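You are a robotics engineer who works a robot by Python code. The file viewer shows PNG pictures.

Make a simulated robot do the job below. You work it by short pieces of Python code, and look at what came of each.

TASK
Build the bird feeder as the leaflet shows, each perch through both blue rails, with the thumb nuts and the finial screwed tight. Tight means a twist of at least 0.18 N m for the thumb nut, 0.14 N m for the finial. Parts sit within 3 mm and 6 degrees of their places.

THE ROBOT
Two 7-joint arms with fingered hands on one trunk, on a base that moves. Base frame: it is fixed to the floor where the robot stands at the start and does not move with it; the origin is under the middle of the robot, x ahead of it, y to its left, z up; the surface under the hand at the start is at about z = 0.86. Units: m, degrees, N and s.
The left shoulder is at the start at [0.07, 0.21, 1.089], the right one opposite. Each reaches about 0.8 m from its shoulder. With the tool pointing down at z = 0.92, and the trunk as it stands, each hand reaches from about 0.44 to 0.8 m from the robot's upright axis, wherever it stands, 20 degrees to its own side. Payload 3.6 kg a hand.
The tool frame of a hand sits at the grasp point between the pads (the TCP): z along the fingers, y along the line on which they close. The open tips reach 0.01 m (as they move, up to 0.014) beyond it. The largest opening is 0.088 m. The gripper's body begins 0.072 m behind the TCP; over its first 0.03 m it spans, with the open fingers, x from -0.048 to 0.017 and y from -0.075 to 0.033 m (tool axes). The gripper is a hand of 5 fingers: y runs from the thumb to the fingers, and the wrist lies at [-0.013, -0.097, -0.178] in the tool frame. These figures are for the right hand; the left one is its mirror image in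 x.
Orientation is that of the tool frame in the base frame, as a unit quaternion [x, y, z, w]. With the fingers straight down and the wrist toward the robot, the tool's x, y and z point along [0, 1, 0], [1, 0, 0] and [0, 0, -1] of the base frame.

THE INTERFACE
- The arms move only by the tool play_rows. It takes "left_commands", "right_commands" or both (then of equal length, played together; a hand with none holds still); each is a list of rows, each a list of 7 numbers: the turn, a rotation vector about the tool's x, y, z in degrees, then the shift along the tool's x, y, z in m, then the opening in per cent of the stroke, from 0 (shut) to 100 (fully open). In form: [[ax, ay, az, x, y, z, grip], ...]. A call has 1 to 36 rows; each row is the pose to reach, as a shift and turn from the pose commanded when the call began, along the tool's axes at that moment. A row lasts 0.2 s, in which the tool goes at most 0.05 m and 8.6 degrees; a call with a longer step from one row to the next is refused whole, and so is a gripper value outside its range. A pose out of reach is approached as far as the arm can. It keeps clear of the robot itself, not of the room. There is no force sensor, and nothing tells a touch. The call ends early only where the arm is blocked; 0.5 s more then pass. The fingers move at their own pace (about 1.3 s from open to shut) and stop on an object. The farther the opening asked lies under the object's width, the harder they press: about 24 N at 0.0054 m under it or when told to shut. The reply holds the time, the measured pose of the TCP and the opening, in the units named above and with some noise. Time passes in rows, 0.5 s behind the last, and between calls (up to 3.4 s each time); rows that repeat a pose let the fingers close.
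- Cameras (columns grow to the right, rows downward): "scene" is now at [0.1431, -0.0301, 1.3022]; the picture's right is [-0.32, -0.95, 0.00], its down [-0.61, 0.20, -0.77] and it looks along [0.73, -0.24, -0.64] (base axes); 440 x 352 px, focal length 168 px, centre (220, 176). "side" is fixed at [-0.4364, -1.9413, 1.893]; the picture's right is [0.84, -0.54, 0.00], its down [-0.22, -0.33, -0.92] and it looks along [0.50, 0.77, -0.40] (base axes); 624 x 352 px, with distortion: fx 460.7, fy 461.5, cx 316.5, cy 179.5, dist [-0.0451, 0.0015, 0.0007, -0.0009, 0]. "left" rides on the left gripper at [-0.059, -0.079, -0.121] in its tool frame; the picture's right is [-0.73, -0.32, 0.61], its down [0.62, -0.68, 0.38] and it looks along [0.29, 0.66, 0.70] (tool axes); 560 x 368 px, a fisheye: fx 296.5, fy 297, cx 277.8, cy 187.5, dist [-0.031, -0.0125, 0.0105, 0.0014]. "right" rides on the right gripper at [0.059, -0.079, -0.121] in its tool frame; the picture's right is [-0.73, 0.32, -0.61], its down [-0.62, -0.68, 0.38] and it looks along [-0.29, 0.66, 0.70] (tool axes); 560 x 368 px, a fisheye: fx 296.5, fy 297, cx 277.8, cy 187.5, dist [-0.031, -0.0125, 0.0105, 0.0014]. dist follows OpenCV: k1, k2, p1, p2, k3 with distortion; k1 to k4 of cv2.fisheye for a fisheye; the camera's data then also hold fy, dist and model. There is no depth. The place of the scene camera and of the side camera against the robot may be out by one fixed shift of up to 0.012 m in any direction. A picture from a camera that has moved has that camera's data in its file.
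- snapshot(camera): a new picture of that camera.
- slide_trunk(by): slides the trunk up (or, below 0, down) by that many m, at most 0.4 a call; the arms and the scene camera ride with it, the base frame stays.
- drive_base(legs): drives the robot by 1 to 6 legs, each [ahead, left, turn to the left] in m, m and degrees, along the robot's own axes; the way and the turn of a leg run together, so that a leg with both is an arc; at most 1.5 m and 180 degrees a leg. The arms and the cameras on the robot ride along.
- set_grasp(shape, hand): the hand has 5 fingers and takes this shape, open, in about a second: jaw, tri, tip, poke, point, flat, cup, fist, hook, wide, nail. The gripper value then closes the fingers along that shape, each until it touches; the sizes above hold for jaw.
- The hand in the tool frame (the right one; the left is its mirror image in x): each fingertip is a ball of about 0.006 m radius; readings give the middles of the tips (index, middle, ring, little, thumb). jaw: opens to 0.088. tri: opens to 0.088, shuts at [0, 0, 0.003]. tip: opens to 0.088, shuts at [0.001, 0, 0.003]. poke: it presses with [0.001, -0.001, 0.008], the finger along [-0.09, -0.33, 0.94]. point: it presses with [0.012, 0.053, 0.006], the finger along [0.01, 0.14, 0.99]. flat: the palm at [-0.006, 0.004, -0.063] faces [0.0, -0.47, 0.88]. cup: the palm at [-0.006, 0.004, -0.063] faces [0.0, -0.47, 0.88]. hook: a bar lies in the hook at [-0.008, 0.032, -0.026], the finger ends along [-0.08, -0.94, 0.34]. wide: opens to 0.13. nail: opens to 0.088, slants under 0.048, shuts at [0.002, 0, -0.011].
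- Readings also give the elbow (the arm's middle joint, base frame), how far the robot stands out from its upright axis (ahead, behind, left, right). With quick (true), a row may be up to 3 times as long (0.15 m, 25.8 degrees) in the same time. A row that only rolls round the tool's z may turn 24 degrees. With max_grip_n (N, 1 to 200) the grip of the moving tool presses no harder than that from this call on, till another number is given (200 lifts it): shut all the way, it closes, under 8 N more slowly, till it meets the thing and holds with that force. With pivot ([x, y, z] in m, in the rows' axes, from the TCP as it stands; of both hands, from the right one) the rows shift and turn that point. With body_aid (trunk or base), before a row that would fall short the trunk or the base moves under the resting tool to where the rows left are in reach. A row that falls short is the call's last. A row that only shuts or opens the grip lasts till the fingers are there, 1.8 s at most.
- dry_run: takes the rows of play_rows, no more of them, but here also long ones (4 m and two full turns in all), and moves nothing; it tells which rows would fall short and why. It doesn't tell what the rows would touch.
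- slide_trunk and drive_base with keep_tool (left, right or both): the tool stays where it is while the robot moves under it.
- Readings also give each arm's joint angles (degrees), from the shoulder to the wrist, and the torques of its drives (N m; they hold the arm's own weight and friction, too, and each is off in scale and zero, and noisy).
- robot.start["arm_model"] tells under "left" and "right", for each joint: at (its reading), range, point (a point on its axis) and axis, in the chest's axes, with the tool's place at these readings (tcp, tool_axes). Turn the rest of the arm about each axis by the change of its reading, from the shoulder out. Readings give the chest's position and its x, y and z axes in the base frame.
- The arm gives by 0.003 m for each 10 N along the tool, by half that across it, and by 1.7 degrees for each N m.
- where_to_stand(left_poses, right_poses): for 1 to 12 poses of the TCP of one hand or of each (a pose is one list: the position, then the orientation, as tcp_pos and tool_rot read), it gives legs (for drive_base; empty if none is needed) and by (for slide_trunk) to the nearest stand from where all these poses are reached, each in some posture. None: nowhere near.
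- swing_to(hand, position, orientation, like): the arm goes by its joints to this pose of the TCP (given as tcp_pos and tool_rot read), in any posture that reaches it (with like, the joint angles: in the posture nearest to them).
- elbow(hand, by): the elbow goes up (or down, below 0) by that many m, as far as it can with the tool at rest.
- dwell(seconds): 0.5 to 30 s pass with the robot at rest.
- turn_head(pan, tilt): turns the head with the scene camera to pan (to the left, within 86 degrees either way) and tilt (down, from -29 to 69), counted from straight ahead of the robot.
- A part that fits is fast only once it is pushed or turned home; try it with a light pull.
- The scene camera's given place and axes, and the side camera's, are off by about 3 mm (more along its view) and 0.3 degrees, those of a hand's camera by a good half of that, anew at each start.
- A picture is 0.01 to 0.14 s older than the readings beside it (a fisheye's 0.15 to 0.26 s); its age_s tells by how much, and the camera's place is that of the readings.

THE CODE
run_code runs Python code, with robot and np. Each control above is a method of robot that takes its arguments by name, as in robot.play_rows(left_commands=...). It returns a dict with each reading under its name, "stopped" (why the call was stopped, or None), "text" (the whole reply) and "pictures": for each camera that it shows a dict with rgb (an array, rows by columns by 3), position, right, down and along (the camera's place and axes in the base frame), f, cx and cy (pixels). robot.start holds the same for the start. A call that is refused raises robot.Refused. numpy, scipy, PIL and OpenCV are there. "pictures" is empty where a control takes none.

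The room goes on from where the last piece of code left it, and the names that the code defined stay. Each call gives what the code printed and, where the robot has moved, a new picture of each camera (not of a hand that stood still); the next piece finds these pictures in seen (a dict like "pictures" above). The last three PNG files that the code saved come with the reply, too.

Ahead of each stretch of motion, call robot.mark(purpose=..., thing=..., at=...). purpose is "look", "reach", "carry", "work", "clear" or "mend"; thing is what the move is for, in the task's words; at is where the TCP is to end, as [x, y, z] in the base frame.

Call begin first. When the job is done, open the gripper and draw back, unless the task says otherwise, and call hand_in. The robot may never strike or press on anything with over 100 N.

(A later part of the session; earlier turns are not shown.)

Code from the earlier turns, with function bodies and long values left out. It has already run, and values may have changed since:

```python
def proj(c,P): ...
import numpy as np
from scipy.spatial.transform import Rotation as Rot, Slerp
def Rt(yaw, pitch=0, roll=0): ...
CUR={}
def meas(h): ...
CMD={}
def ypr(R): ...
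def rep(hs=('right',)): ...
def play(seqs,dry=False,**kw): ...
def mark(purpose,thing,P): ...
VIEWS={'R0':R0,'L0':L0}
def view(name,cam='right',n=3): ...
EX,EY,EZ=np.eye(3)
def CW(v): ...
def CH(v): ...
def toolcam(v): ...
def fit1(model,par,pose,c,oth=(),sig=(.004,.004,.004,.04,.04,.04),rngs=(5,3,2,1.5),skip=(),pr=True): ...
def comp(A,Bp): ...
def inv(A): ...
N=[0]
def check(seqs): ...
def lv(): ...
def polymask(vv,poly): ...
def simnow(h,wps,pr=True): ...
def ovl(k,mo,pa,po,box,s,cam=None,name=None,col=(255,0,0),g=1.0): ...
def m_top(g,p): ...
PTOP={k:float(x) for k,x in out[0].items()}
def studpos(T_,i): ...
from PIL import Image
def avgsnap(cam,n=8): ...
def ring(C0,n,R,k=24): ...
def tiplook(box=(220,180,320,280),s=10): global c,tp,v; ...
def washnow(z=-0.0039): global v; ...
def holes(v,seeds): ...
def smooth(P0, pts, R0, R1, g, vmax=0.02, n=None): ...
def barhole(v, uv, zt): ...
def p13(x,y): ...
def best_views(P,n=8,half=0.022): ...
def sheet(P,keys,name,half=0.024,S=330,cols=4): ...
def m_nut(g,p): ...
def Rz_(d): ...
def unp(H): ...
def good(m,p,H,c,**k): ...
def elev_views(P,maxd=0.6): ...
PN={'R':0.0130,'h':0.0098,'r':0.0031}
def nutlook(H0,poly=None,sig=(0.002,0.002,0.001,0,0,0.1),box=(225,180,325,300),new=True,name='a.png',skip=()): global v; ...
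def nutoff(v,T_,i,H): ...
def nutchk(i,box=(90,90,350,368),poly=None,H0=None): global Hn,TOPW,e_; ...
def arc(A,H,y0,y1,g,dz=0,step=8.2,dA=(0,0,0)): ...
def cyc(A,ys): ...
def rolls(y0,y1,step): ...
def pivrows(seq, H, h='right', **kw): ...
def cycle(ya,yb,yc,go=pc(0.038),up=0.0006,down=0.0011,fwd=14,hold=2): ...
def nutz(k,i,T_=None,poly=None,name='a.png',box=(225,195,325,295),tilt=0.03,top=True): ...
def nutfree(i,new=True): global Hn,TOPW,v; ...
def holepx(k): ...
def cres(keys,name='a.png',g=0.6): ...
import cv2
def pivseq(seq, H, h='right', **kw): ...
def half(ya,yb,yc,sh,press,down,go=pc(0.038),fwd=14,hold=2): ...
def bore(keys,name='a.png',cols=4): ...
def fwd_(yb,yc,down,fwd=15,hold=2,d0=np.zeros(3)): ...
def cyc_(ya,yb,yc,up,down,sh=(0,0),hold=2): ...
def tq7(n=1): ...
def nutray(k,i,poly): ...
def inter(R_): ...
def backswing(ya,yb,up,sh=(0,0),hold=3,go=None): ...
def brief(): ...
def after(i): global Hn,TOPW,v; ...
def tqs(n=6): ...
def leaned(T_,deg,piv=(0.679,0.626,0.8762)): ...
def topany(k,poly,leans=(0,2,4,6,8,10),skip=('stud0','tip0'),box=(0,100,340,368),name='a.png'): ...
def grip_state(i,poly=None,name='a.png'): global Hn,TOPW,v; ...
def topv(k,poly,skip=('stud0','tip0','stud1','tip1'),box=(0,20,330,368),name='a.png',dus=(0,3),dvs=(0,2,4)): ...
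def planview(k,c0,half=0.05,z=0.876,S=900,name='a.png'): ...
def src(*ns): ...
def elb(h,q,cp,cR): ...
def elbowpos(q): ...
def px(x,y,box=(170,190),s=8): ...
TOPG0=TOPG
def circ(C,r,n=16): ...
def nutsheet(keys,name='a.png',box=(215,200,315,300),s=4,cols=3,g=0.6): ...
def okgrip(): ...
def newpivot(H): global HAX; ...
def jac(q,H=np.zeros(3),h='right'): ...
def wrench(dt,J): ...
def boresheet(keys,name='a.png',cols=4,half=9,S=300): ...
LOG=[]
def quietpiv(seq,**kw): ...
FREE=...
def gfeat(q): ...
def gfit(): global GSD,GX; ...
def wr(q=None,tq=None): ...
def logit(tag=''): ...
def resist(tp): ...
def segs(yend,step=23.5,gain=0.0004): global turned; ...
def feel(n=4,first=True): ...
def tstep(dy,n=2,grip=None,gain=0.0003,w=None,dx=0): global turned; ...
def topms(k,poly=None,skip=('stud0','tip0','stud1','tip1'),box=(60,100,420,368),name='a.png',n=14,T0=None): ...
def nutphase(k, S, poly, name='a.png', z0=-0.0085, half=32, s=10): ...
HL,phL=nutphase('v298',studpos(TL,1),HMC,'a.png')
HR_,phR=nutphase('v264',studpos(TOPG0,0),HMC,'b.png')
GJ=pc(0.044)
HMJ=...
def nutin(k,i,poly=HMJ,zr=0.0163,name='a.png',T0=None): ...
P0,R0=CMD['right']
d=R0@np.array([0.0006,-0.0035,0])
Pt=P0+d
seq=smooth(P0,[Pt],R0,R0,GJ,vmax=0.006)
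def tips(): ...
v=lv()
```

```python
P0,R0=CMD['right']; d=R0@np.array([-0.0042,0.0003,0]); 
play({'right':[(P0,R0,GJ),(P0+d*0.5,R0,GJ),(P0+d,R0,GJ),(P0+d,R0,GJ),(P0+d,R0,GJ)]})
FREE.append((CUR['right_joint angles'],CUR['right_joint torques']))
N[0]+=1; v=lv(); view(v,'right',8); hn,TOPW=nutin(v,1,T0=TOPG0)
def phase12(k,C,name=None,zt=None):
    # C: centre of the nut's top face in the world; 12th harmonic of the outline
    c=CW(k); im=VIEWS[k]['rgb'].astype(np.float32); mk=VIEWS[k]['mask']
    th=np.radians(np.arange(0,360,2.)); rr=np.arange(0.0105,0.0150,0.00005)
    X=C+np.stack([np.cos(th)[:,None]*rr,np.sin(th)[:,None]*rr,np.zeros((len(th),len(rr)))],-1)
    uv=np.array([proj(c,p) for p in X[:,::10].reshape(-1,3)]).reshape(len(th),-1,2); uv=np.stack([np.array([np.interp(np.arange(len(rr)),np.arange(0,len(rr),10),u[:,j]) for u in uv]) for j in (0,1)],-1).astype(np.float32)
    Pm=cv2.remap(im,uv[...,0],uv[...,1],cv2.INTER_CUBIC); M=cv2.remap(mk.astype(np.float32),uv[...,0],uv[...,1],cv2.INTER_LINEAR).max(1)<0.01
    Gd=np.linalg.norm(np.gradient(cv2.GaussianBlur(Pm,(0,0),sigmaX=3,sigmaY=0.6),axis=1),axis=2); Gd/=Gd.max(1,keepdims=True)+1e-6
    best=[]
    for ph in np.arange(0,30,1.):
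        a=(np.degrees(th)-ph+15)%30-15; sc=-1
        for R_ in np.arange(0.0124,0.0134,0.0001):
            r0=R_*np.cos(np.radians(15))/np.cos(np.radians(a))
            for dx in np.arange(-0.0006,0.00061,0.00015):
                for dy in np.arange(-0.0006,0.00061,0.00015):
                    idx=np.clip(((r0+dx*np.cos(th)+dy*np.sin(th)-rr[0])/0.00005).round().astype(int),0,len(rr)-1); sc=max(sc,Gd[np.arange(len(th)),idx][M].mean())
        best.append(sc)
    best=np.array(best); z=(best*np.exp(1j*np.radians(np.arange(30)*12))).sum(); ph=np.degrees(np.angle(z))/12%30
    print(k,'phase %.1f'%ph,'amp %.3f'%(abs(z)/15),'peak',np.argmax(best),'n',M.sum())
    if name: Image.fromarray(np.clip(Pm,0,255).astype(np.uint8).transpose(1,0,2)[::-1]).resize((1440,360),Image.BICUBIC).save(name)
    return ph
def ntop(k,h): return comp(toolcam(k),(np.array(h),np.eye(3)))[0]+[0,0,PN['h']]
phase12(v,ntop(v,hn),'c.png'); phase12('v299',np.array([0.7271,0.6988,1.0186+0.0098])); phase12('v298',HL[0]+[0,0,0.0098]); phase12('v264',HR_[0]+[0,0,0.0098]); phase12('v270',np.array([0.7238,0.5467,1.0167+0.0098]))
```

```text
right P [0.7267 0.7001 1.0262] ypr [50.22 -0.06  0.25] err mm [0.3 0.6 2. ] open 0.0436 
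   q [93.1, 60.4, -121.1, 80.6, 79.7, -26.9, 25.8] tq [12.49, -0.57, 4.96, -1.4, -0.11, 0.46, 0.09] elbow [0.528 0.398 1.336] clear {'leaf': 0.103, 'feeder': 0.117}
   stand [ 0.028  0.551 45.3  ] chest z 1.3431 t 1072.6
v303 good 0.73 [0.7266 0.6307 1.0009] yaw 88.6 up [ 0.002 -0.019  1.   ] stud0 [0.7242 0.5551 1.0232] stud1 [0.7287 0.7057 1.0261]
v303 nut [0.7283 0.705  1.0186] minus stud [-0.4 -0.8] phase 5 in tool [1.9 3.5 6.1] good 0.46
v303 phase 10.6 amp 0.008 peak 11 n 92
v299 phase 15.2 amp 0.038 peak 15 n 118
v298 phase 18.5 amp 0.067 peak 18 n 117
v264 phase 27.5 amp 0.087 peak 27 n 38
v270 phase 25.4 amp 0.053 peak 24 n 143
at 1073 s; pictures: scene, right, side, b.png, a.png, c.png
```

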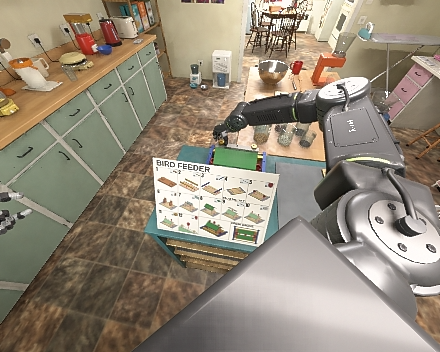

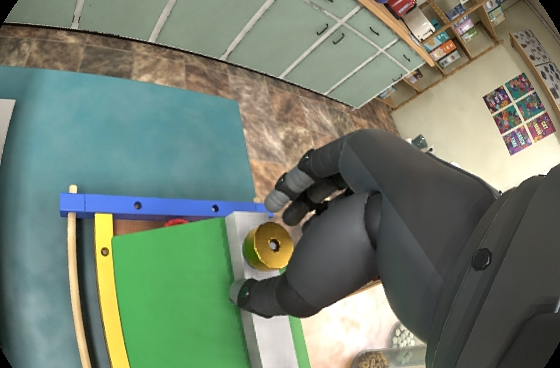

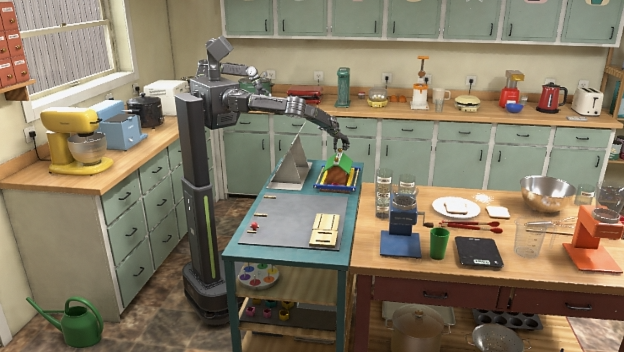

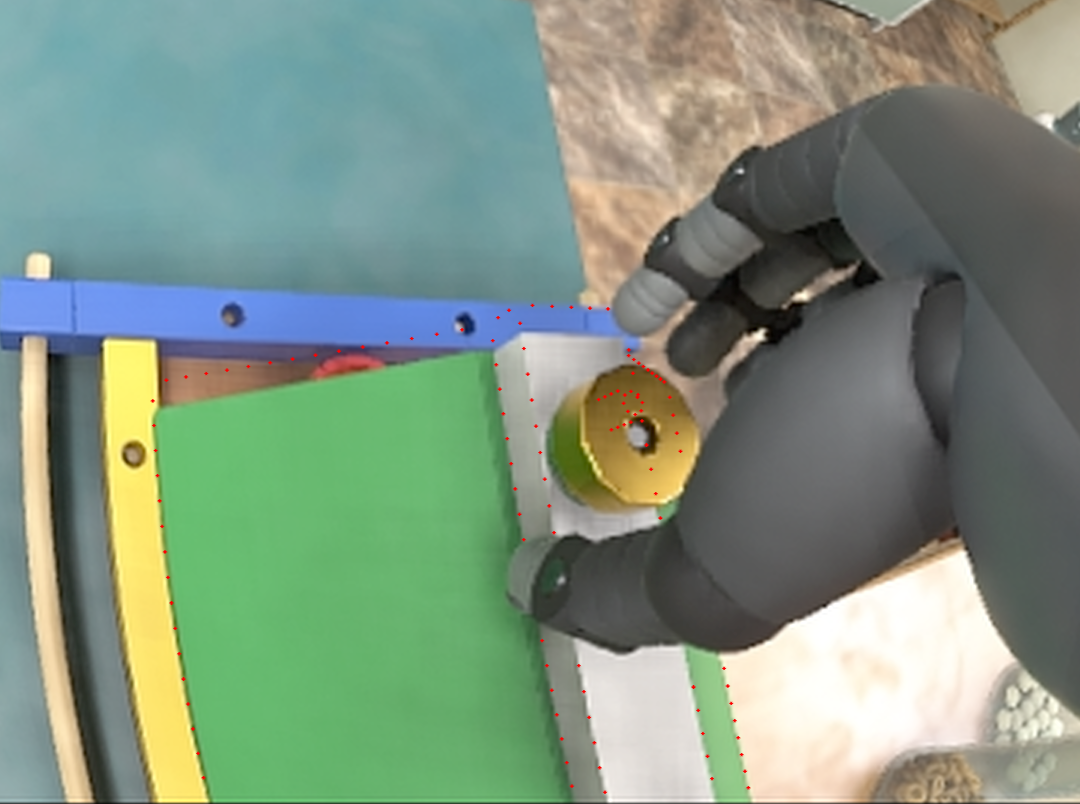

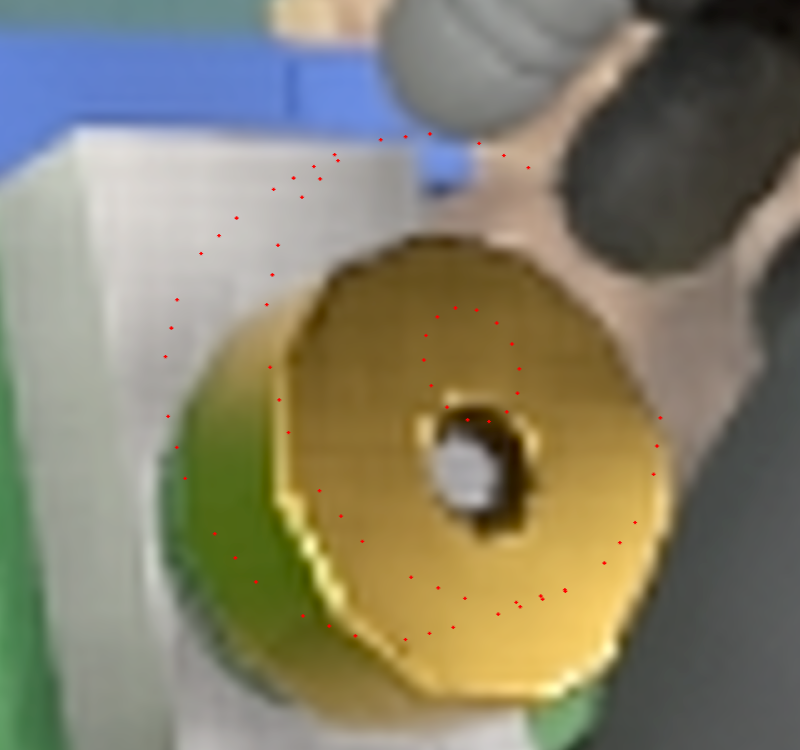

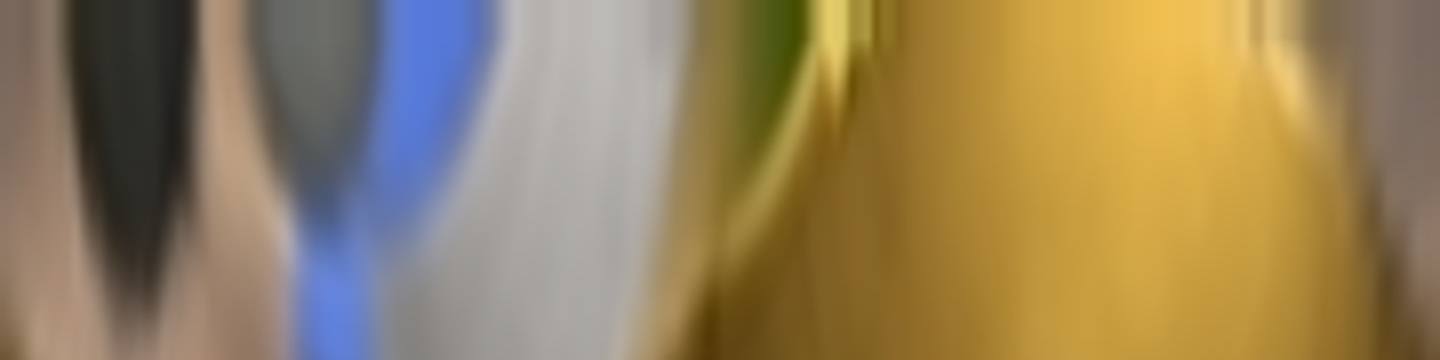

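```python
def nutt(k,h0,poly=HMJ,name='a.png',sz=0.0003):
    polymask(k,poly); c=CH(k); L=[]; Rn=np.diag([1.,-1,-1])
    for ph in range(0,30,6):
        for o in ((0,0),(0.0015,0),(-0.0015,0),(0,0.0015),(0,-0.0015)):
            H=unp(fit1(m_nut,PN,(np.array(h0)+[o[0],o[1],0],Rn@Rz_(ph)),c,sig=(0.002,0.002,sz,0.003,0.003,0.15),rngs=(5,3,2,1.5,1.2),pr=False)); L.append((good(m_nut,PN,H,c),H))
    L.sort(key=lambda a:-a[0]); g,H=L[0]; uv=proj(c,H[0]); x,y=int(uv[0]),int(uv[1]); h=np.median([a[1][0] for a in L[:6]],axis=0)
    print(k,'nut in tool',np.round(h*1000,1),'good %.2f'%g,'world',np.round(comp(toolcam(k),H)[0],4))
    if name: ovl(k,m_nut,PN,H,(x-35,y-40,x+45,y+35),10,cam=c,name=name,g=0.8)
    return h
hn=nutt(v,(-0.001,-0.001,0.007)); phase12(v,ntop(v,hn),'c.png'); h3=nutt('v300',(-0.005,-0.001,0.0073),name=None); phase12('v300',ntop('v300',h3))
print(np.round(nutt(v,(-0.001,-0.001,0.007),name=None,sz=0.003)*1000,1))
```

```text
v303 nut in tool [-1.7 -0.4  7.1] good 0.85 world [0.7286 0.6996 1.0176]
v303 phase 16.7 amp 0.055 peak 18 n 105
v300 nut in tool [-4.8 -1.2  7.3] good 0.80 world [0.7272 0.6992 1.0186]
v300 phase 17.1 amp 0.089 peak 17 n 90
v303 nut in tool [-2.  -0.   7.7] good 0.89 world [0.729  0.6997 1.017 ]
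[-2.  -0.   7.7]
at 1073 s; pictures: a.png, c.png
```

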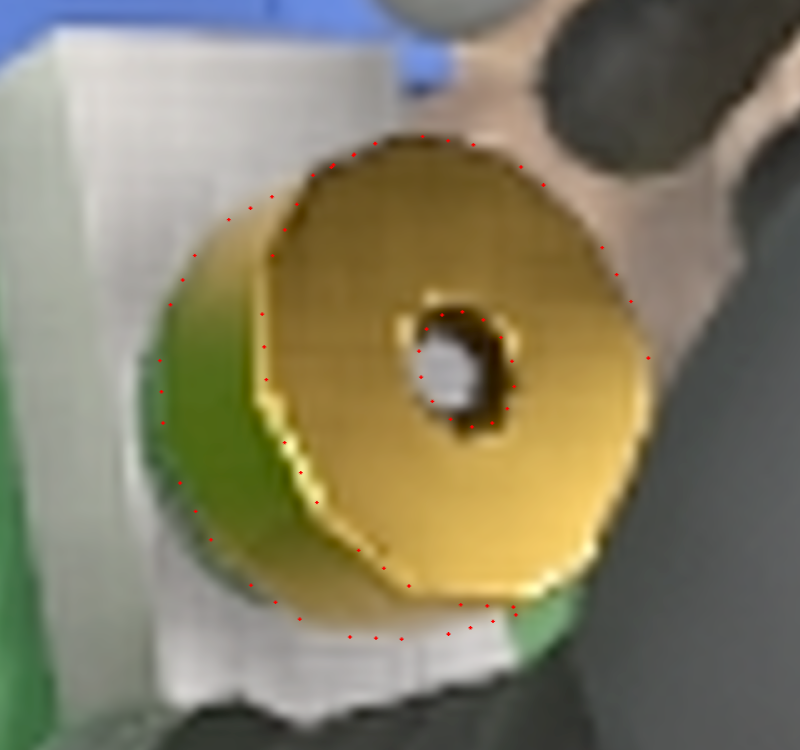

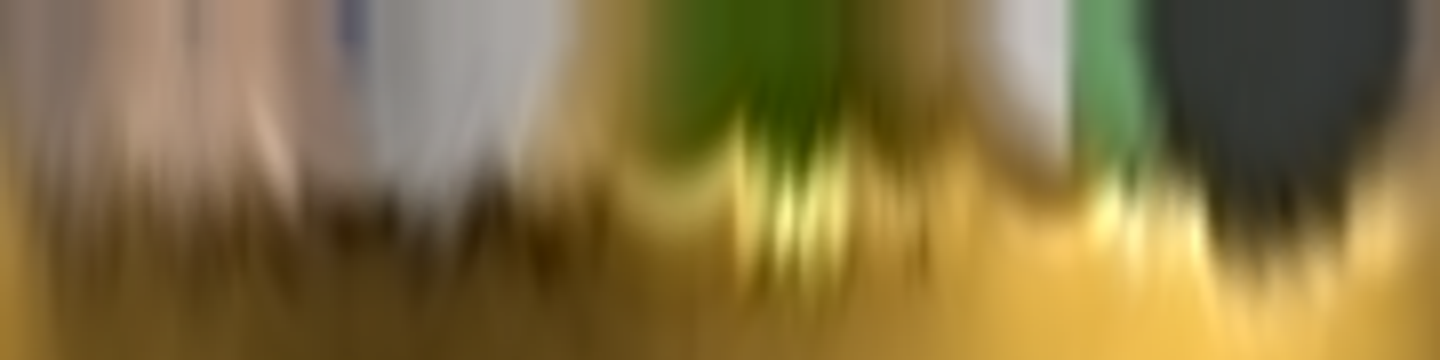

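```python
def tline(tag):
    tp=tips(); w=wr()[0]; LOG.append(dict(tag=tag,tq=np.array(CUR['right_joint torques']),q=np.array(CUR['right_joint angles']),tp=tp,w=w))
    print(tag,'yaw %.1f (%.1f) open %.1f'%(ypr(CMD['right'][1])[0],ypr(meas('right')[1])[0],CUR['right_opening']*1000),'tq7',tq7(),'F',np.round(w[:3],1),'tw %.2f'%w[3],'x',tp[[0,1,2,4],0],'y',tp[[0,1,2,4],1],'z',tp[[0,1,2,4],2])
    return tp,w
def snug(y0,steps,force=200,pre=(0,0,0),press=0.0008,stop=0.30,omin=0.0135,xmax=3.0):
    pre=np.array(pre,float); Z=np.zeros(3)
    quietpiv([(y0,GJ,pre),(y0,0,pre)],max_grip_n=force); tp,w=tline('closed'); y=y0
    for i,s in enumerate(steps):
        if CUR['right_opening']<omin or tp[4,0]>xmax or w[3]>stop: break
        d=-EZ*(press if i==0 else 0)
        quietpiv([(y-s/2,0,d/2),(y-s,0,d)] if s>8 else [(y-s,0,d)]); y-=s; tp,w=tline('twist')
    quietpiv([(y,GJ,Z),(y,GJ,EZ*press),(y,GJ,EZ*press)]); tline('open'); FREE.append((CUR['right_joint angles'],CUR['right_joint torques']))
HAX=np.array([-0.001,-0.0005,0]); R0=CMD['right'][1]
snug(49,[12,6],pre=R0@np.array([-0.0008,0,0.0005]))
N[0]+=1; v=lv(); view(v,'right',8); hn=nutt(v,(-0.001,-0.001,0.007)); phase12(v,ntop(v,hn))
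```

```text
closed yaw 49.0 (49.2) open 17.1 tq7 0.13 F [0.2 2.5 0.8] tw 0.01 x [  4.8 -10.1 -23.4   0.2] y [ 15.6  13.9   9.6 -15.1] z [3.1 3.3 1.4 1.7]
twist yaw 37.0 (37.2) open 13.8 tq7 0.13 F [-1.1  1.4  2.3] tw 0.07 x [  5.1  -8.6 -23.6  -4.2] y [ 13.9  14.7   7.5 -15.4] z [3.2 2.8 0.6 2.2]
twist yaw 31.0 (31.6) open 14.4 tq7 0.2 F [-1.7  0.5  2.6] tw 0.17 x [  5.1  -8.6 -23.6  -4.2] y [ 13.9  14.7   7.5 -15.4] z [3.2 2.8 0.6 2.2]
open yaw 31.0 (31.2) open 43.9 tq7 0.14 F [ 0.1 -0.2  0.5] tw -0.01 x [  5.   -9.7 -22.6   0.2] y [ 28.5  27.6  27.7 -29.5] z [4.3 3.  0.9 1.9]
v304 nut in tool [-0.7  0.7  6.9] good 0.81 world [0.7295 0.7008 1.0155]
v304 phase 13.9 amp 0.063 peak 14 n 108
at 1078 s; pictures: scene, right, side, a.png
```

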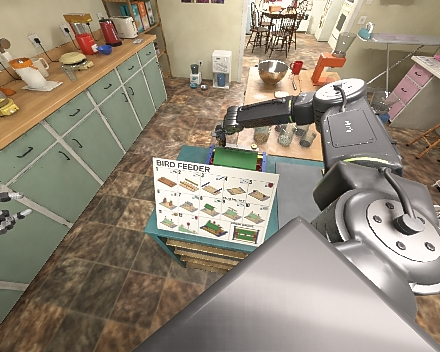

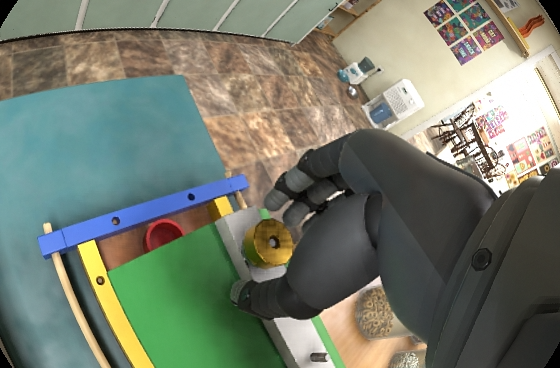

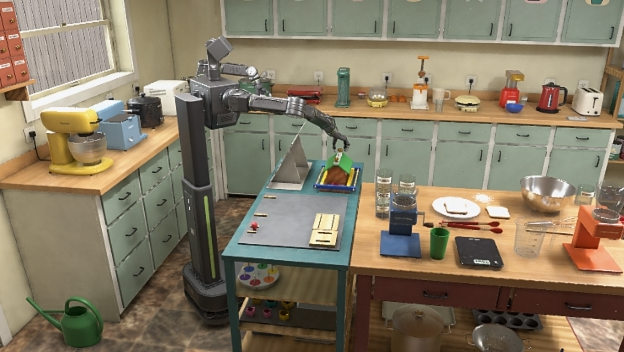

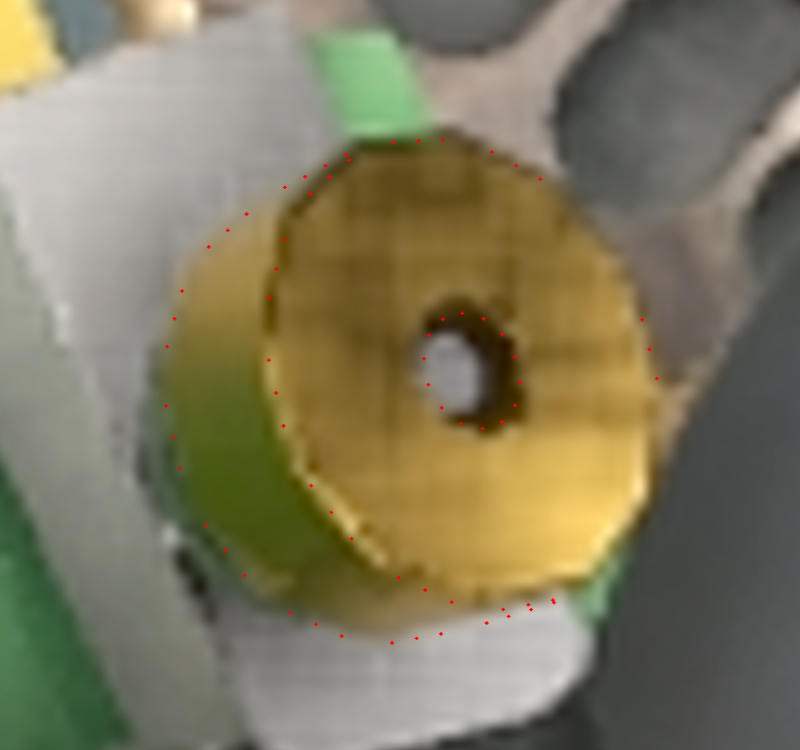

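```python
def snug(y0,steps,force=200,pre=(0,0,0),press=0.0008,stop=0.30,back=True):
    pre=np.array(pre,float); Z=np.zeros(3); ya=ypr(CMD['right'][1])[0]
    b=rolls(ya,y0,20) if abs(ya-y0)>1.5 else [y0]
    quietpiv([(y,GJ,pre*(i+1)/len(b)) for i,y in enumerate(b)]+[(y0,GJ,pre),(y0,0,pre)],max_grip_n=force); tp,w=tline('closed'); y=y0; ws=[0]
    for i,s in enumerate(steps):
        if tp[4,1]>-12.8 or tp[4,0]>1.8 or tp[4,2]<-0.3 or min(tp[0,1],tp[1,1])<9.5 or tp[4,0]<-8.5: print('  slide'); break
        if np.mean(ws[-2:])>stop: print('  tight'); break
        d=-EZ*(press if i==0 else 0)
        quietpiv([(y-s/2,0,d/2),(y-s,0,d)] if s>8 else [(y-s,0,d)]); y-=s; tp,w=tline('twist'); ws.append(w[3])
    quietpiv([(y,GJ,Z),(y,GJ,EZ*press),(y,GJ,EZ*press)]); tline('open'); FREE.append((CUR['right_joint angles'],CUR['right_joint torques']))
R0=CMD['right'][1]
snug(47,[16,7,7,7,7,7,7],pre=R0@np.array([0.0,0.0007,0.0]),stop=0.28)
N[0]+=1; v=lv(); view(v,'right',8); hn=nutt(v,(-0.001,-0.001,0.007)); phase12(v,ntop(v,hn))
```

```text
closed yaw 47.0 (46.9) open 14.1 tq7 0.17 F [0.2 2.8 1.6] tw 0.03 x [  6.1  -8.7 -22.7   0.3] y [ 15.1  14.1   8.6 -15.6] z [3.8 3.4 0.7 2.4]
twist yaw 31.0 (31.3) open 12.5 tq7 0.2 F [-0.9  1.5  0.4] tw 0.12 x [  4.8  -9.4 -23.6  -4.2] y [ 14.4  14.6   7.4 -14.5] z [4.3 2.6 0.4 2.4]
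twist yaw 24.0 (24.5) open 12.5 tq7 0.29 F [-0.5  1.5  0.2] tw 0.20 x [  6.4  -9.4 -23.6  -5.2] y [ 13.5  14.6   7.4 -15. ] z [4.1 2.6 0.4 2.4]
twist yaw 17.0 (17.5) open 12.4 tq7 0.29 F [-0.8  1.1  1.3] tw 0.24 x [  6.4  -9.4 -23.6  -3.5] y [ 13.5  14.6   7.4 -15. ] z [4.1 2.6 0.4 1.7]
twist yaw 10.0 (10.8) open 12.3 tq7 0.49 F [0.1 2.1 0.6] tw 0.42 x [  2.   -9.4 -23.6  -1.3] y [ 14.5  12.6   7.4 -16.2] z [3.8 1.8 0.4 2.2]
  tight
open yaw 10.0 (10.1) open 44.1 tq7 0.15 F [-0.3 -0.2 -0.4] tw 0.00 x [  5.4  -8.8 -22.9  -0.1] y [ 28.2  27.8  27.8 -29. ] z [ 3.5  3.1 -0.4  1.8]
v305 nut in tool [-0.7  0.2  6.8] good 0.91 world [0.7294 0.7005 1.0157]
v305 phase 23.6 amp 0.065 peak 24 n 107
at 1086 s; pictures: scene, right, side, a.png
```

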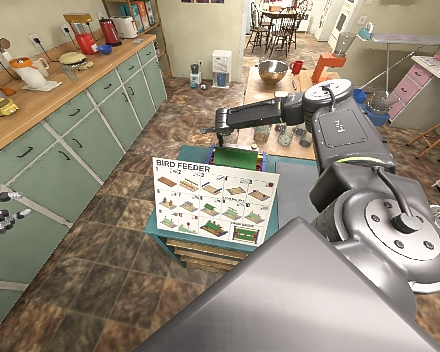

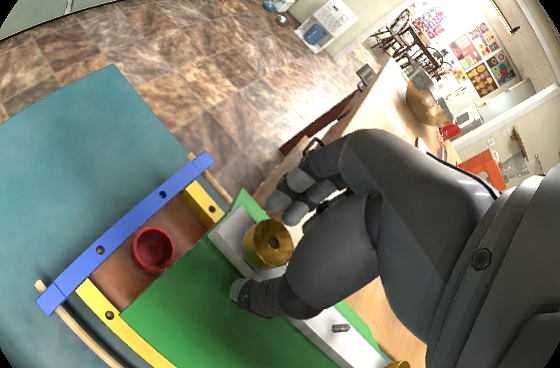

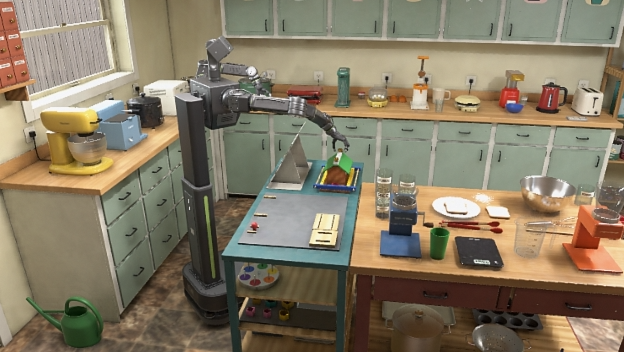

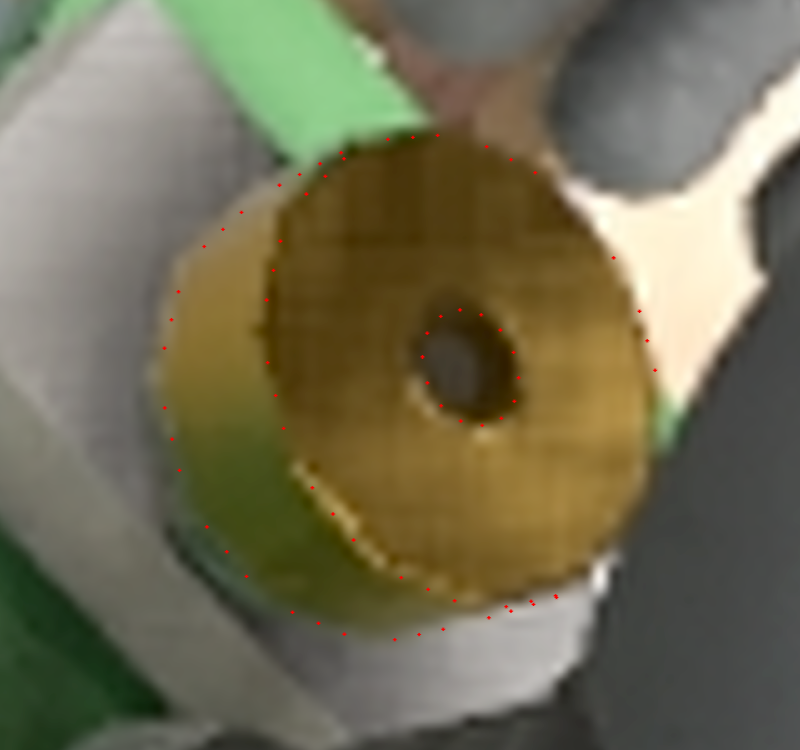

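```python
NB0=np.array([0.7240,0.5496,1.0170]); HJ=np.array([-0.001,-0.0003,0.007]); R1=Rt(58); Pt=NB0-R1@HJ+[0,0,0.016]
mark('reach','right thumb nut',NB0-R1@HJ)
P0,R0=CMD['right']; seq=smooth(P0,[P0+[0,0,0.016],(0.728,0.67,1.052),(0.725,0.58,1.052),Pt],R0,R1,GJ,vmax=0.028)
print(len(seq)); simnow('right',seq[2::3]+[seq[-1]]); check({'right':seq}); play({'right':seq+[seq[-1]]*2})
FREE.append((CUR['right_joint angles'],CUR['right_joint torques']))
N[0]+=1; v=lv(); view(v,'right',6); TOPW=topms(v,poly=HMJ,name='b.png',n=6,T0=TOPG0,box=(40,60,340,368)); S0=studpos(TOPW,0)
h0=comp(inv(toolcam(v)),(S0-[0,0,0.0075],np.eye(3)))[0]; print(np.round(h0*1000,1)); hn=nutt(v,h0); phase12(v,ntop(v,hn))
```

```text
10
     [0.728 0.683 1.05 ] [20.  0.  0.] [  94.   61. -117.   88.   55.  -48.   72.] [30, 0.112, 'leaf', 0.0]
     [0.726 0.607 1.052] [41.  0.  0.] [  98.   76. -120.   91.   71.  -34.   32.] [27, 0.108, 'leaf', 0.0002]
     [0.724 0.555 1.042] [57.  0.  0.] [  97.   83. -120.   87.  101.  -30.  -14.] [26, 0.107, 'leaf', 0.0]
     [0.723 0.55  1.04 ] [58.  0.  0.] [  96.   83. -120.   87.  104.  -30.  -19.] [27, 0.108, 'leaf', 0.0]
right P [0.7242 0.5521 1.0375] ypr [58.13  0.09  0.07] err mm [ 0.9  1.7 -2.5] open 0.0441 
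   q [93.0, 84.0, -116.4, 87.8, 102.6, -30.4, -17.3] tq [8.08, -0.67, 5.28, 0.02, 0.06, 0.47, 0.14] elbow [0.484 0.281 1.332] clear {'leaf': 0.107}
   stand [ 0.028  0.551 45.3  ] chest z 1.3415 t 1089.0
v306 good 0.90 [0.7253 0.6272 1.0002] yaw 87.6 up [-0.001 -0.002  1.   ] stud0 [0.7216 0.552  1.0238] stud1 [0.7286 0.7026 1.0242]
[ 1.2 -4.2 21.5]
v306 nut in tool [-0.6 -3.3 21.3] good 0.93 world [0.7236 0.5519 1.0164]
v306 phase 26.4 amp 0.073 peak 27 n 162
at 1089 s; pictures: scene, right, side, b.png, a.png
```

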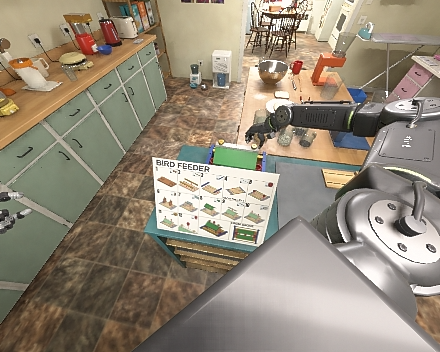

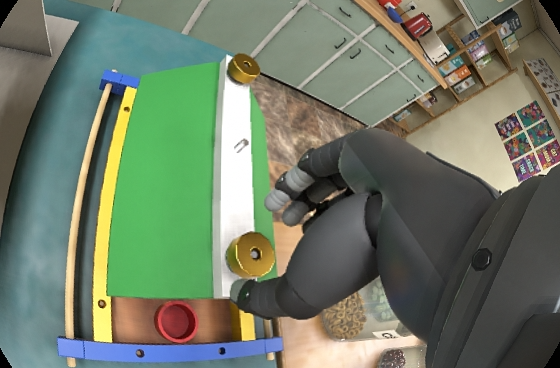

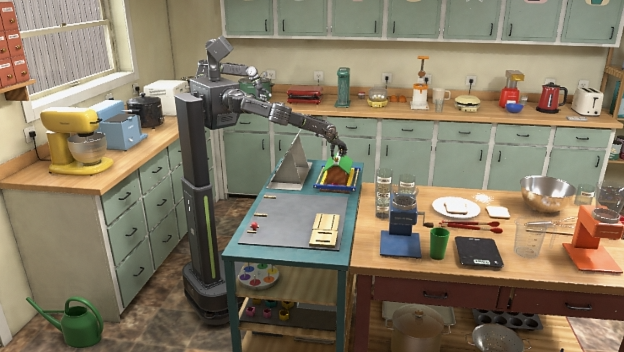

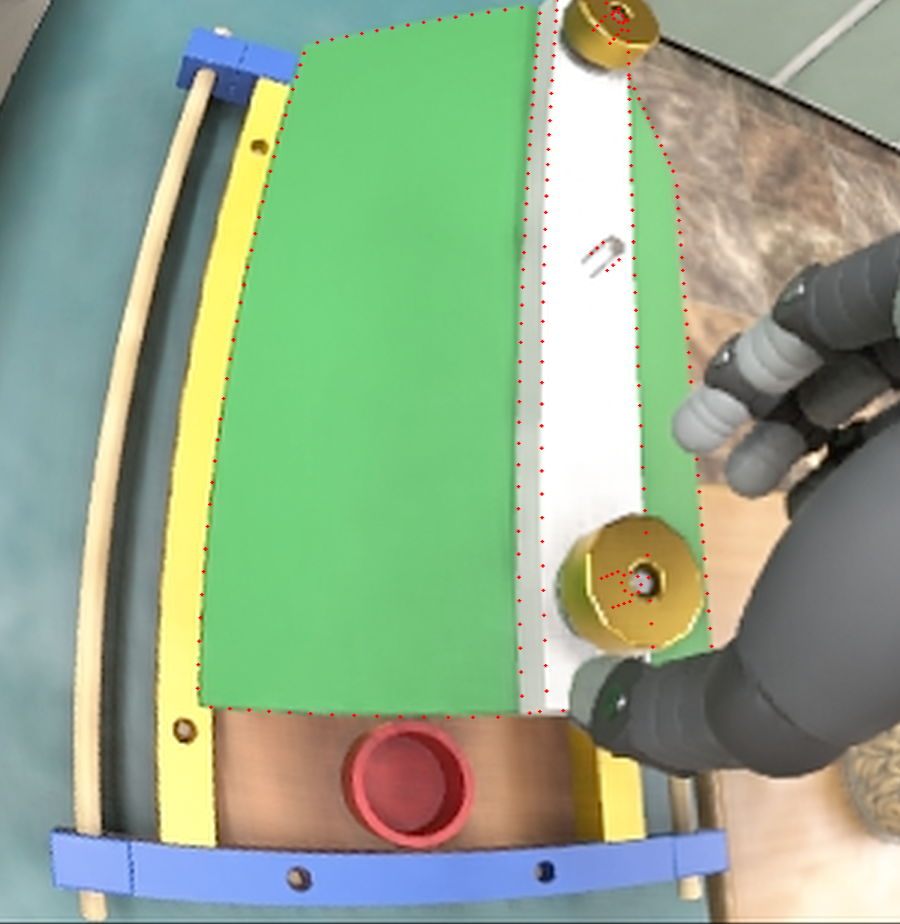

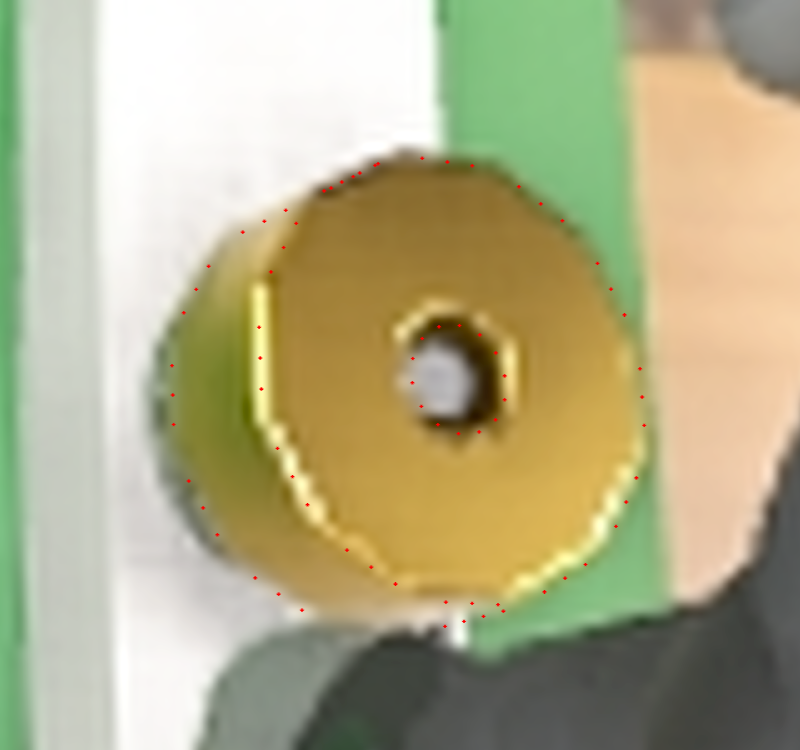

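```python
P0,R0=CMD['right']; Pt=P0+R0@(hn-np.array([-0.0008,0.0004,0.0068])); print(Pt)
seq=smooth(P0,[Pt],R0,Rt(58),GJ,vmax=0.006); play({'right':seq+[seq[-1]]*2})
FREE.append((CUR['right_joint angles'],CUR['right_joint torques']))
N[0]+=1; v=lv(); view(v,'right',6); hn=nutt(v,(-0.001,0.0,0.007)); phase12(v,ntop(v,hn)); print(holepx(v),holepx('v304'),holepx('v305')); r=gfit(); print(np.round(r[-4:],2))
nutsheet(['v303','v304',v],'c.png',box=(230,200,310,285),s=5,g=0.6)
```

```text
[0.721176   0.5473894  1.02546737]
right P [0.7223 0.5492 1.025 ] ypr [57.97 -0.07  0.09] err mm [ 1.1  1.8 -0.5] open 0.0441 
   q [91.0, 83.8, -116.8, 87.2, 104.2, -28.1, -19.2] tq [7.38, -0.98, 5.68, -0.72, 0.16, 0.56, 0.08] elbow [0.482 0.282 1.33 ] clear {'leaf': 0.102}
   stand [ 0.028  0.551 45.3  ] chest z 1.3415 t 1090.2
v307 nut in tool [-0.1  1.   7. ] good 0.88 world [0.724  0.5506 1.0166]
v307 phase 27.0 amp 0.037 peak 28 n 110
(np.float64(271.50205761316874), np.float64(236.91358024691357)) (np.float64(269.531914893617), np.float64(238.91489361702128)) (np.float64(267.8014705882353), np.float64(239.36029411764707))
[17.664 23.013  0.01   0.438  0.537 -0.419 -0.506 -0.158  0.039  0.018  0.122] 
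res sd [0.48  0.445 0.365 0.24  0.09  0.051 0.034]
[[-0.07  0.02 -0.37  0.33 -0.04 -0.03  0.02]
 [ 0.25  0.25 -0.24  0.33 -0.1  -0.06  0.03]
 [-0.02  0.43 -0.44  0.47 -0.05  0.04  0.02]
 [-0.66 -0.31  0.08 -0.24  0.05  0.13 -0.04]]
at 1090 s; pictures: scene, right, side, a.png, c.png
```

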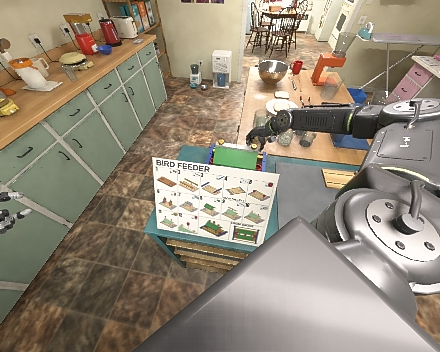

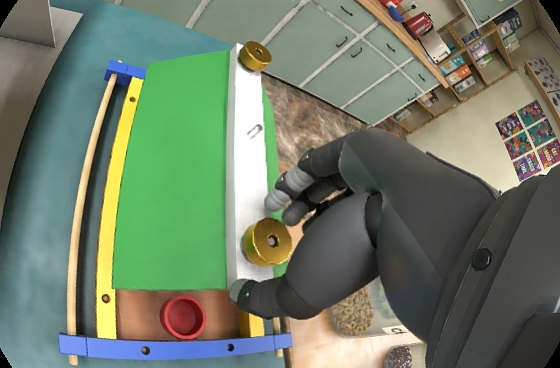

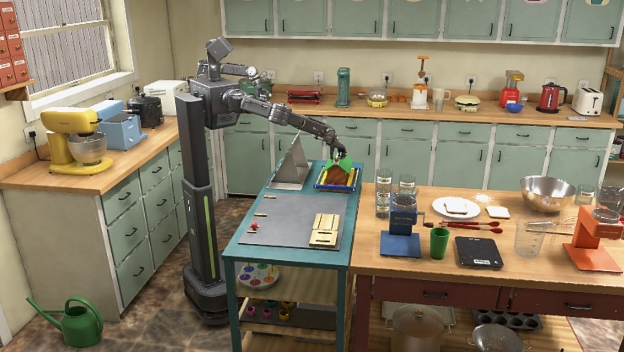

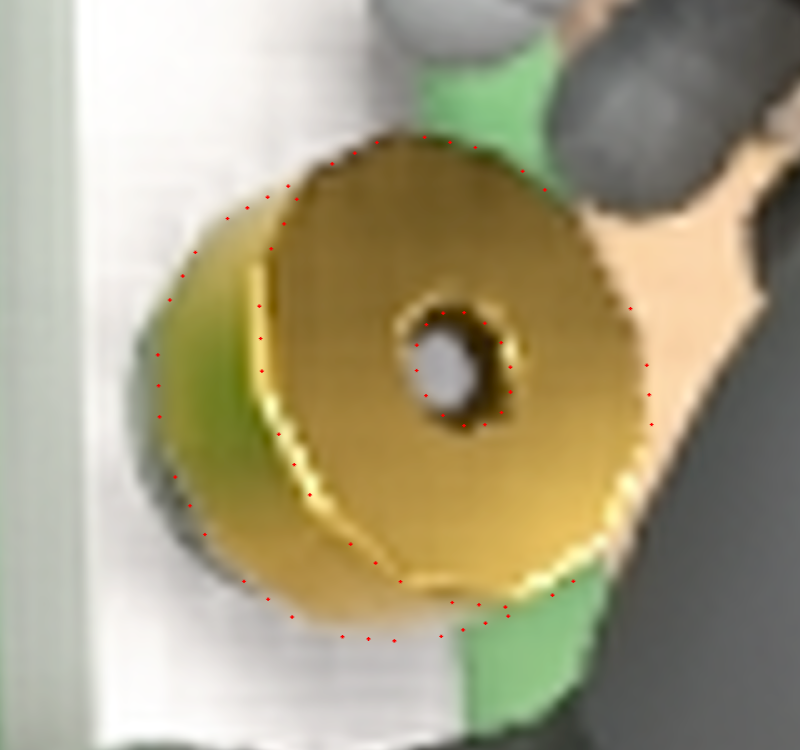

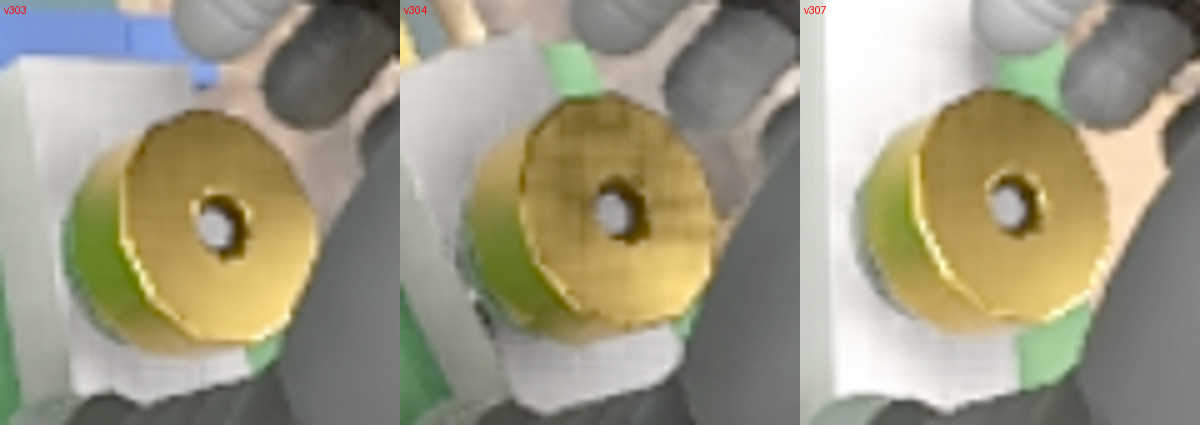

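```python
mark('work','right thumb nut',CMD['right'][0])
def snug(y0,steps,force=200,pre=(0,0,0),press=0.0008,stop=0.27,one=0.35):
    pre=np.array(pre,float); Z=np.zeros(3); ya=ypr(CMD['right'][1])[0]
    b=rolls(ya,y0,20) if abs(ya-y0)>1.5 else [y0]
    quietpiv([(y,GJ,pre*(i+1)/len(b)) for i,y in enumerate(b)]+[(y0,GJ,pre),(y0,0,pre)],max_grip_n=force); tp,w=tline('closed'); y=y0; ws=[0,0]
    for i,s in enumerate(steps):
        if tp[4,1]>-12.8 or tp[4,0]>1.8 or tp[4,2]<-0.3 or min(tp[0,1],tp[1,1])<9.5 or tp[4,0]<-8.5: print('  slide'); break
        if np.mean(ws[-2:])>stop or ws[-1]>one: print('  tight'); break
        d=-EZ*(press if i==0 else 0)
        quietpiv([(y-s/2,0,d/2),(y-s,0,d)] if s>8 else [(y-s,0,d)]); y-=s; tp,w=tline('twist'); ws.append(w[3])
    quietpiv([(y,GJ,Z),(y,GJ,EZ*press),(y,GJ,EZ*press)]); tline('open'); FREE.append((CUR['right_joint angles'],CUR['right_joint torques']))
R0=CMD['right'][1]; HAX=np.array([-0.0008,0.0003,0])
snug(58,[16,7,7,7,7,7,7,7],pre=R0@np.array([0.0006,0.0004,0.0]))
N[0]+=1; v=lv(); view(v,'right',8); hn=nutt(v,(-0.001,0.0,0.007)); phase12(v,ntop(v,hn))
```

```text
closed yaw 58.0 (58.0) open 17.9 tq7 0.09 F [-1.   0.3  0.4] tw -0.02 x [  5.  -10.2 -22.4   1.3] y [ 15.6  14.9   8.8 -15. ] z [2.8 3.1 1.  1.9]
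twist yaw 42.0 (42.4) open 15.3 tq7 0.16 F [-2.8 -2.  -2.2] tw 0.14 x [  6.   -9.7 -22.7  -3.5] y [ 12.9  16.1   8.2 -13.4] z [ 2.9  3.4 -0.3  2.6]
twist yaw 35.0 (35.5) open 14.3 tq7 0.17 F [-2.4 -1.4 -0.4] tw 0.18 x [  6.6  -9.7 -22.7  -2.7] y [ 12.9  16.1   8.2 -13. ] z [ 3.3  3.4 -0.3  0.3]
twist yaw 28.0 (28.5) open 14.0 tq7 0.26 F [-2.6  1.9  1.2] tw 0.26 x [  6.6  -9.7 -22.7  -0.6] y [ 12.9  16.1   8.2 -14.6] z [ 3.3  3.4 -0.3  2.5]
twist yaw 21.0 (21.3) open 14.2 tq7 0.26 F [-1.6 -0.4 -2.6] tw 0.20 x [  6.6  -9.1 -22.7  -0.6] y [ 12.9  16.3   8.2 -14.6] z [ 3.3  3.8 -0.3  2.5]
twist yaw 14.0 (14.4) open 14.2 tq7 0.29 F [-2.4 -0.7 -1.4] tw 0.27 x [  8.   -7.1 -22.7  -1.6] y [ 12.5  17.1   8.2 -13.7] z [ 2.5  4.2 -0.3  2.6]
twist yaw 7.0 (7.5) open 14.4 tq7 0.3 F [-2.6 -0.  -1. ] tw 0.29 x [  5.2  -8.4 -22.7  -2.1] y [ 11.9  15.8   8.2 -14.9] z [ 3.4  4.5 -0.3  1.9]
  tight
open yaw 7.0 (6.8) open 43.6 tq7 -0.11 F [-1.9  0.4 11.4] tw -0.14 x [  5.2  -9.4 -23.2   0.1] y [ 27.8  27.6  27.5 -27. ] z [2.8 3.8 0.5 2.1]
v308 nut in tool [-1.9 -3.7  7. ] good 0.37 world [0.7199 0.549  1.0197]
v308 phase 16.5 amp 0.015 peak 15 n 119
at 1100 s; pictures: scene, right, side, a.png
```

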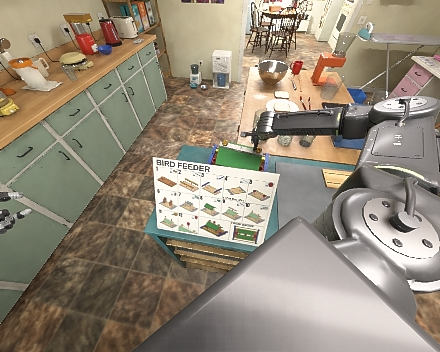

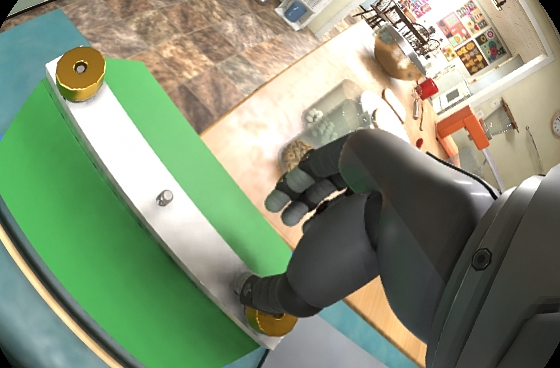

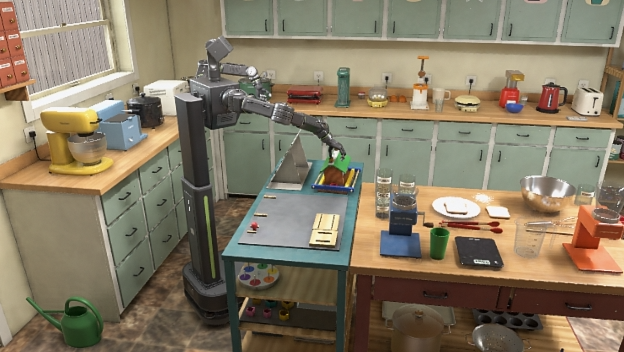

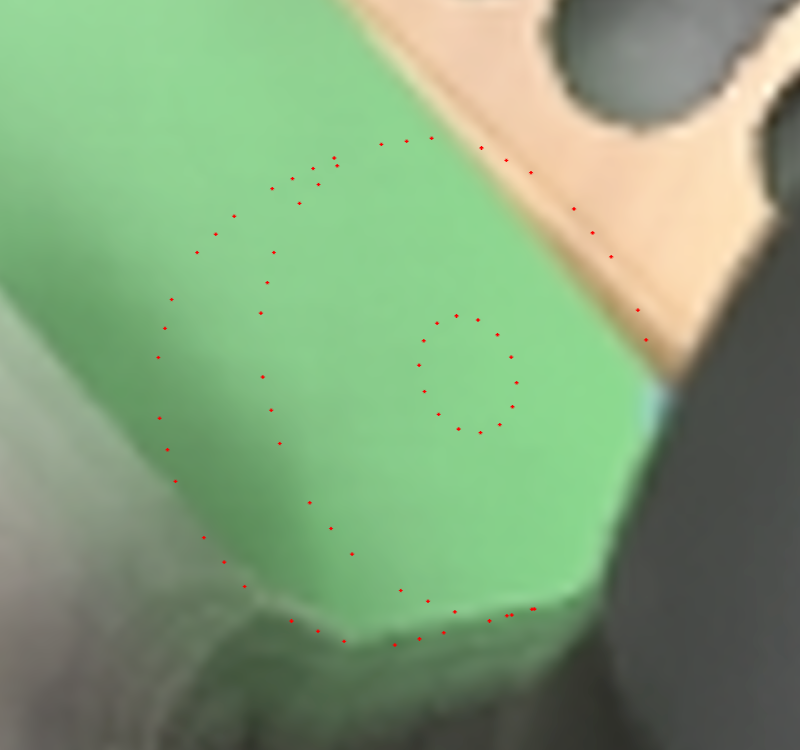

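```python
FREE.pop(); N[0]+=1; v=lv(); view(v,'right',8); rep(['right']); print(tips())
Image.fromarray(VIEWS[v]['rgb']).resize((1400,920),Image.BICUBIC).save('c.png')
pd_=avgsnap('side',8); Image.fromarray(pd_['rgb']).crop((300,125,380,200)).resize((960,900),Image.BICUBIC).save('b.png')
polymask(v,HMJ); best=[]; rs=np.random.RandomState(0)
for du in (4,7,10,13):
    for dv in (0,4,7,10):
        for dy in (0,-3):
            T0=leaned(TOPG0,du); Rx=Rot.from_euler('x',dv,degrees=True).as_matrix()@Rz_(dy); piv=np.array([0.728,0.547,0.876]); T0=(piv+Rx@(T0[0]-piv),Rx@T0[1])
            sk=('stud0','tip0','stud1','tip1'); H=unp(fit1(m_top,PTOP,T0,CW(v),sig=(0.008,0.008,0.008,0.06,0.06,0.06),rngs=(14,10,6,3,2,1.5),skip=sk,pr=False)); best.append((good(m_top,PTOP,H,CW(v),skip=sk),H))
best.sort(key=lambda a:-a[0]); g,TL=best[0]; print('good',round(g,2),np.round(TL[0],4),'up',np.round(TL[1][:,2],3),'x',np.round(TL[1][:,0],3),'stud0',np.round(studpos(TL,0),4),'stud1',np.round(studpos(TL,1),4))
ovl(v,m_top,PTOP,TL,(0,20,340,368),3,name='a.png',g=0.8)
```

```text
right P [0.7209 0.5517 1.0298] ypr [ 6.84 -0.51  0.01] err mm [-0.4  3.1  4.3] open 0.0436 
   q [88.7, 80.9, -113.1, 100.2, 45.4, -52.4, 79.8] tq [3.5, 0.82, 0.85, -0.31, 0.22, -0.47, -0.11] elbow [0.49  0.297 1.33 ] clear {'leaf': 0.099}
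   stand [ 0.028  0.551 45.3  ] chest z 1.3425 t 1099.6
[[  5.2  27.8   2.8]
 [ -9.4  27.6   3.8]
 [-23.2  27.5   0.5]
 [-36.1  30.7 -10.2]
 [  0.1 -27.    2.1]]
good 0.87 [0.7039 0.6066 1.0092] up [-0.165 -0.068  0.984] x [0.085 0.993 0.082] stud0 [0.693  0.5304 1.0263] stud1 [0.7066 0.68   1.0388]
at 1100 s; pictures: c.png, b.png, a.png
```

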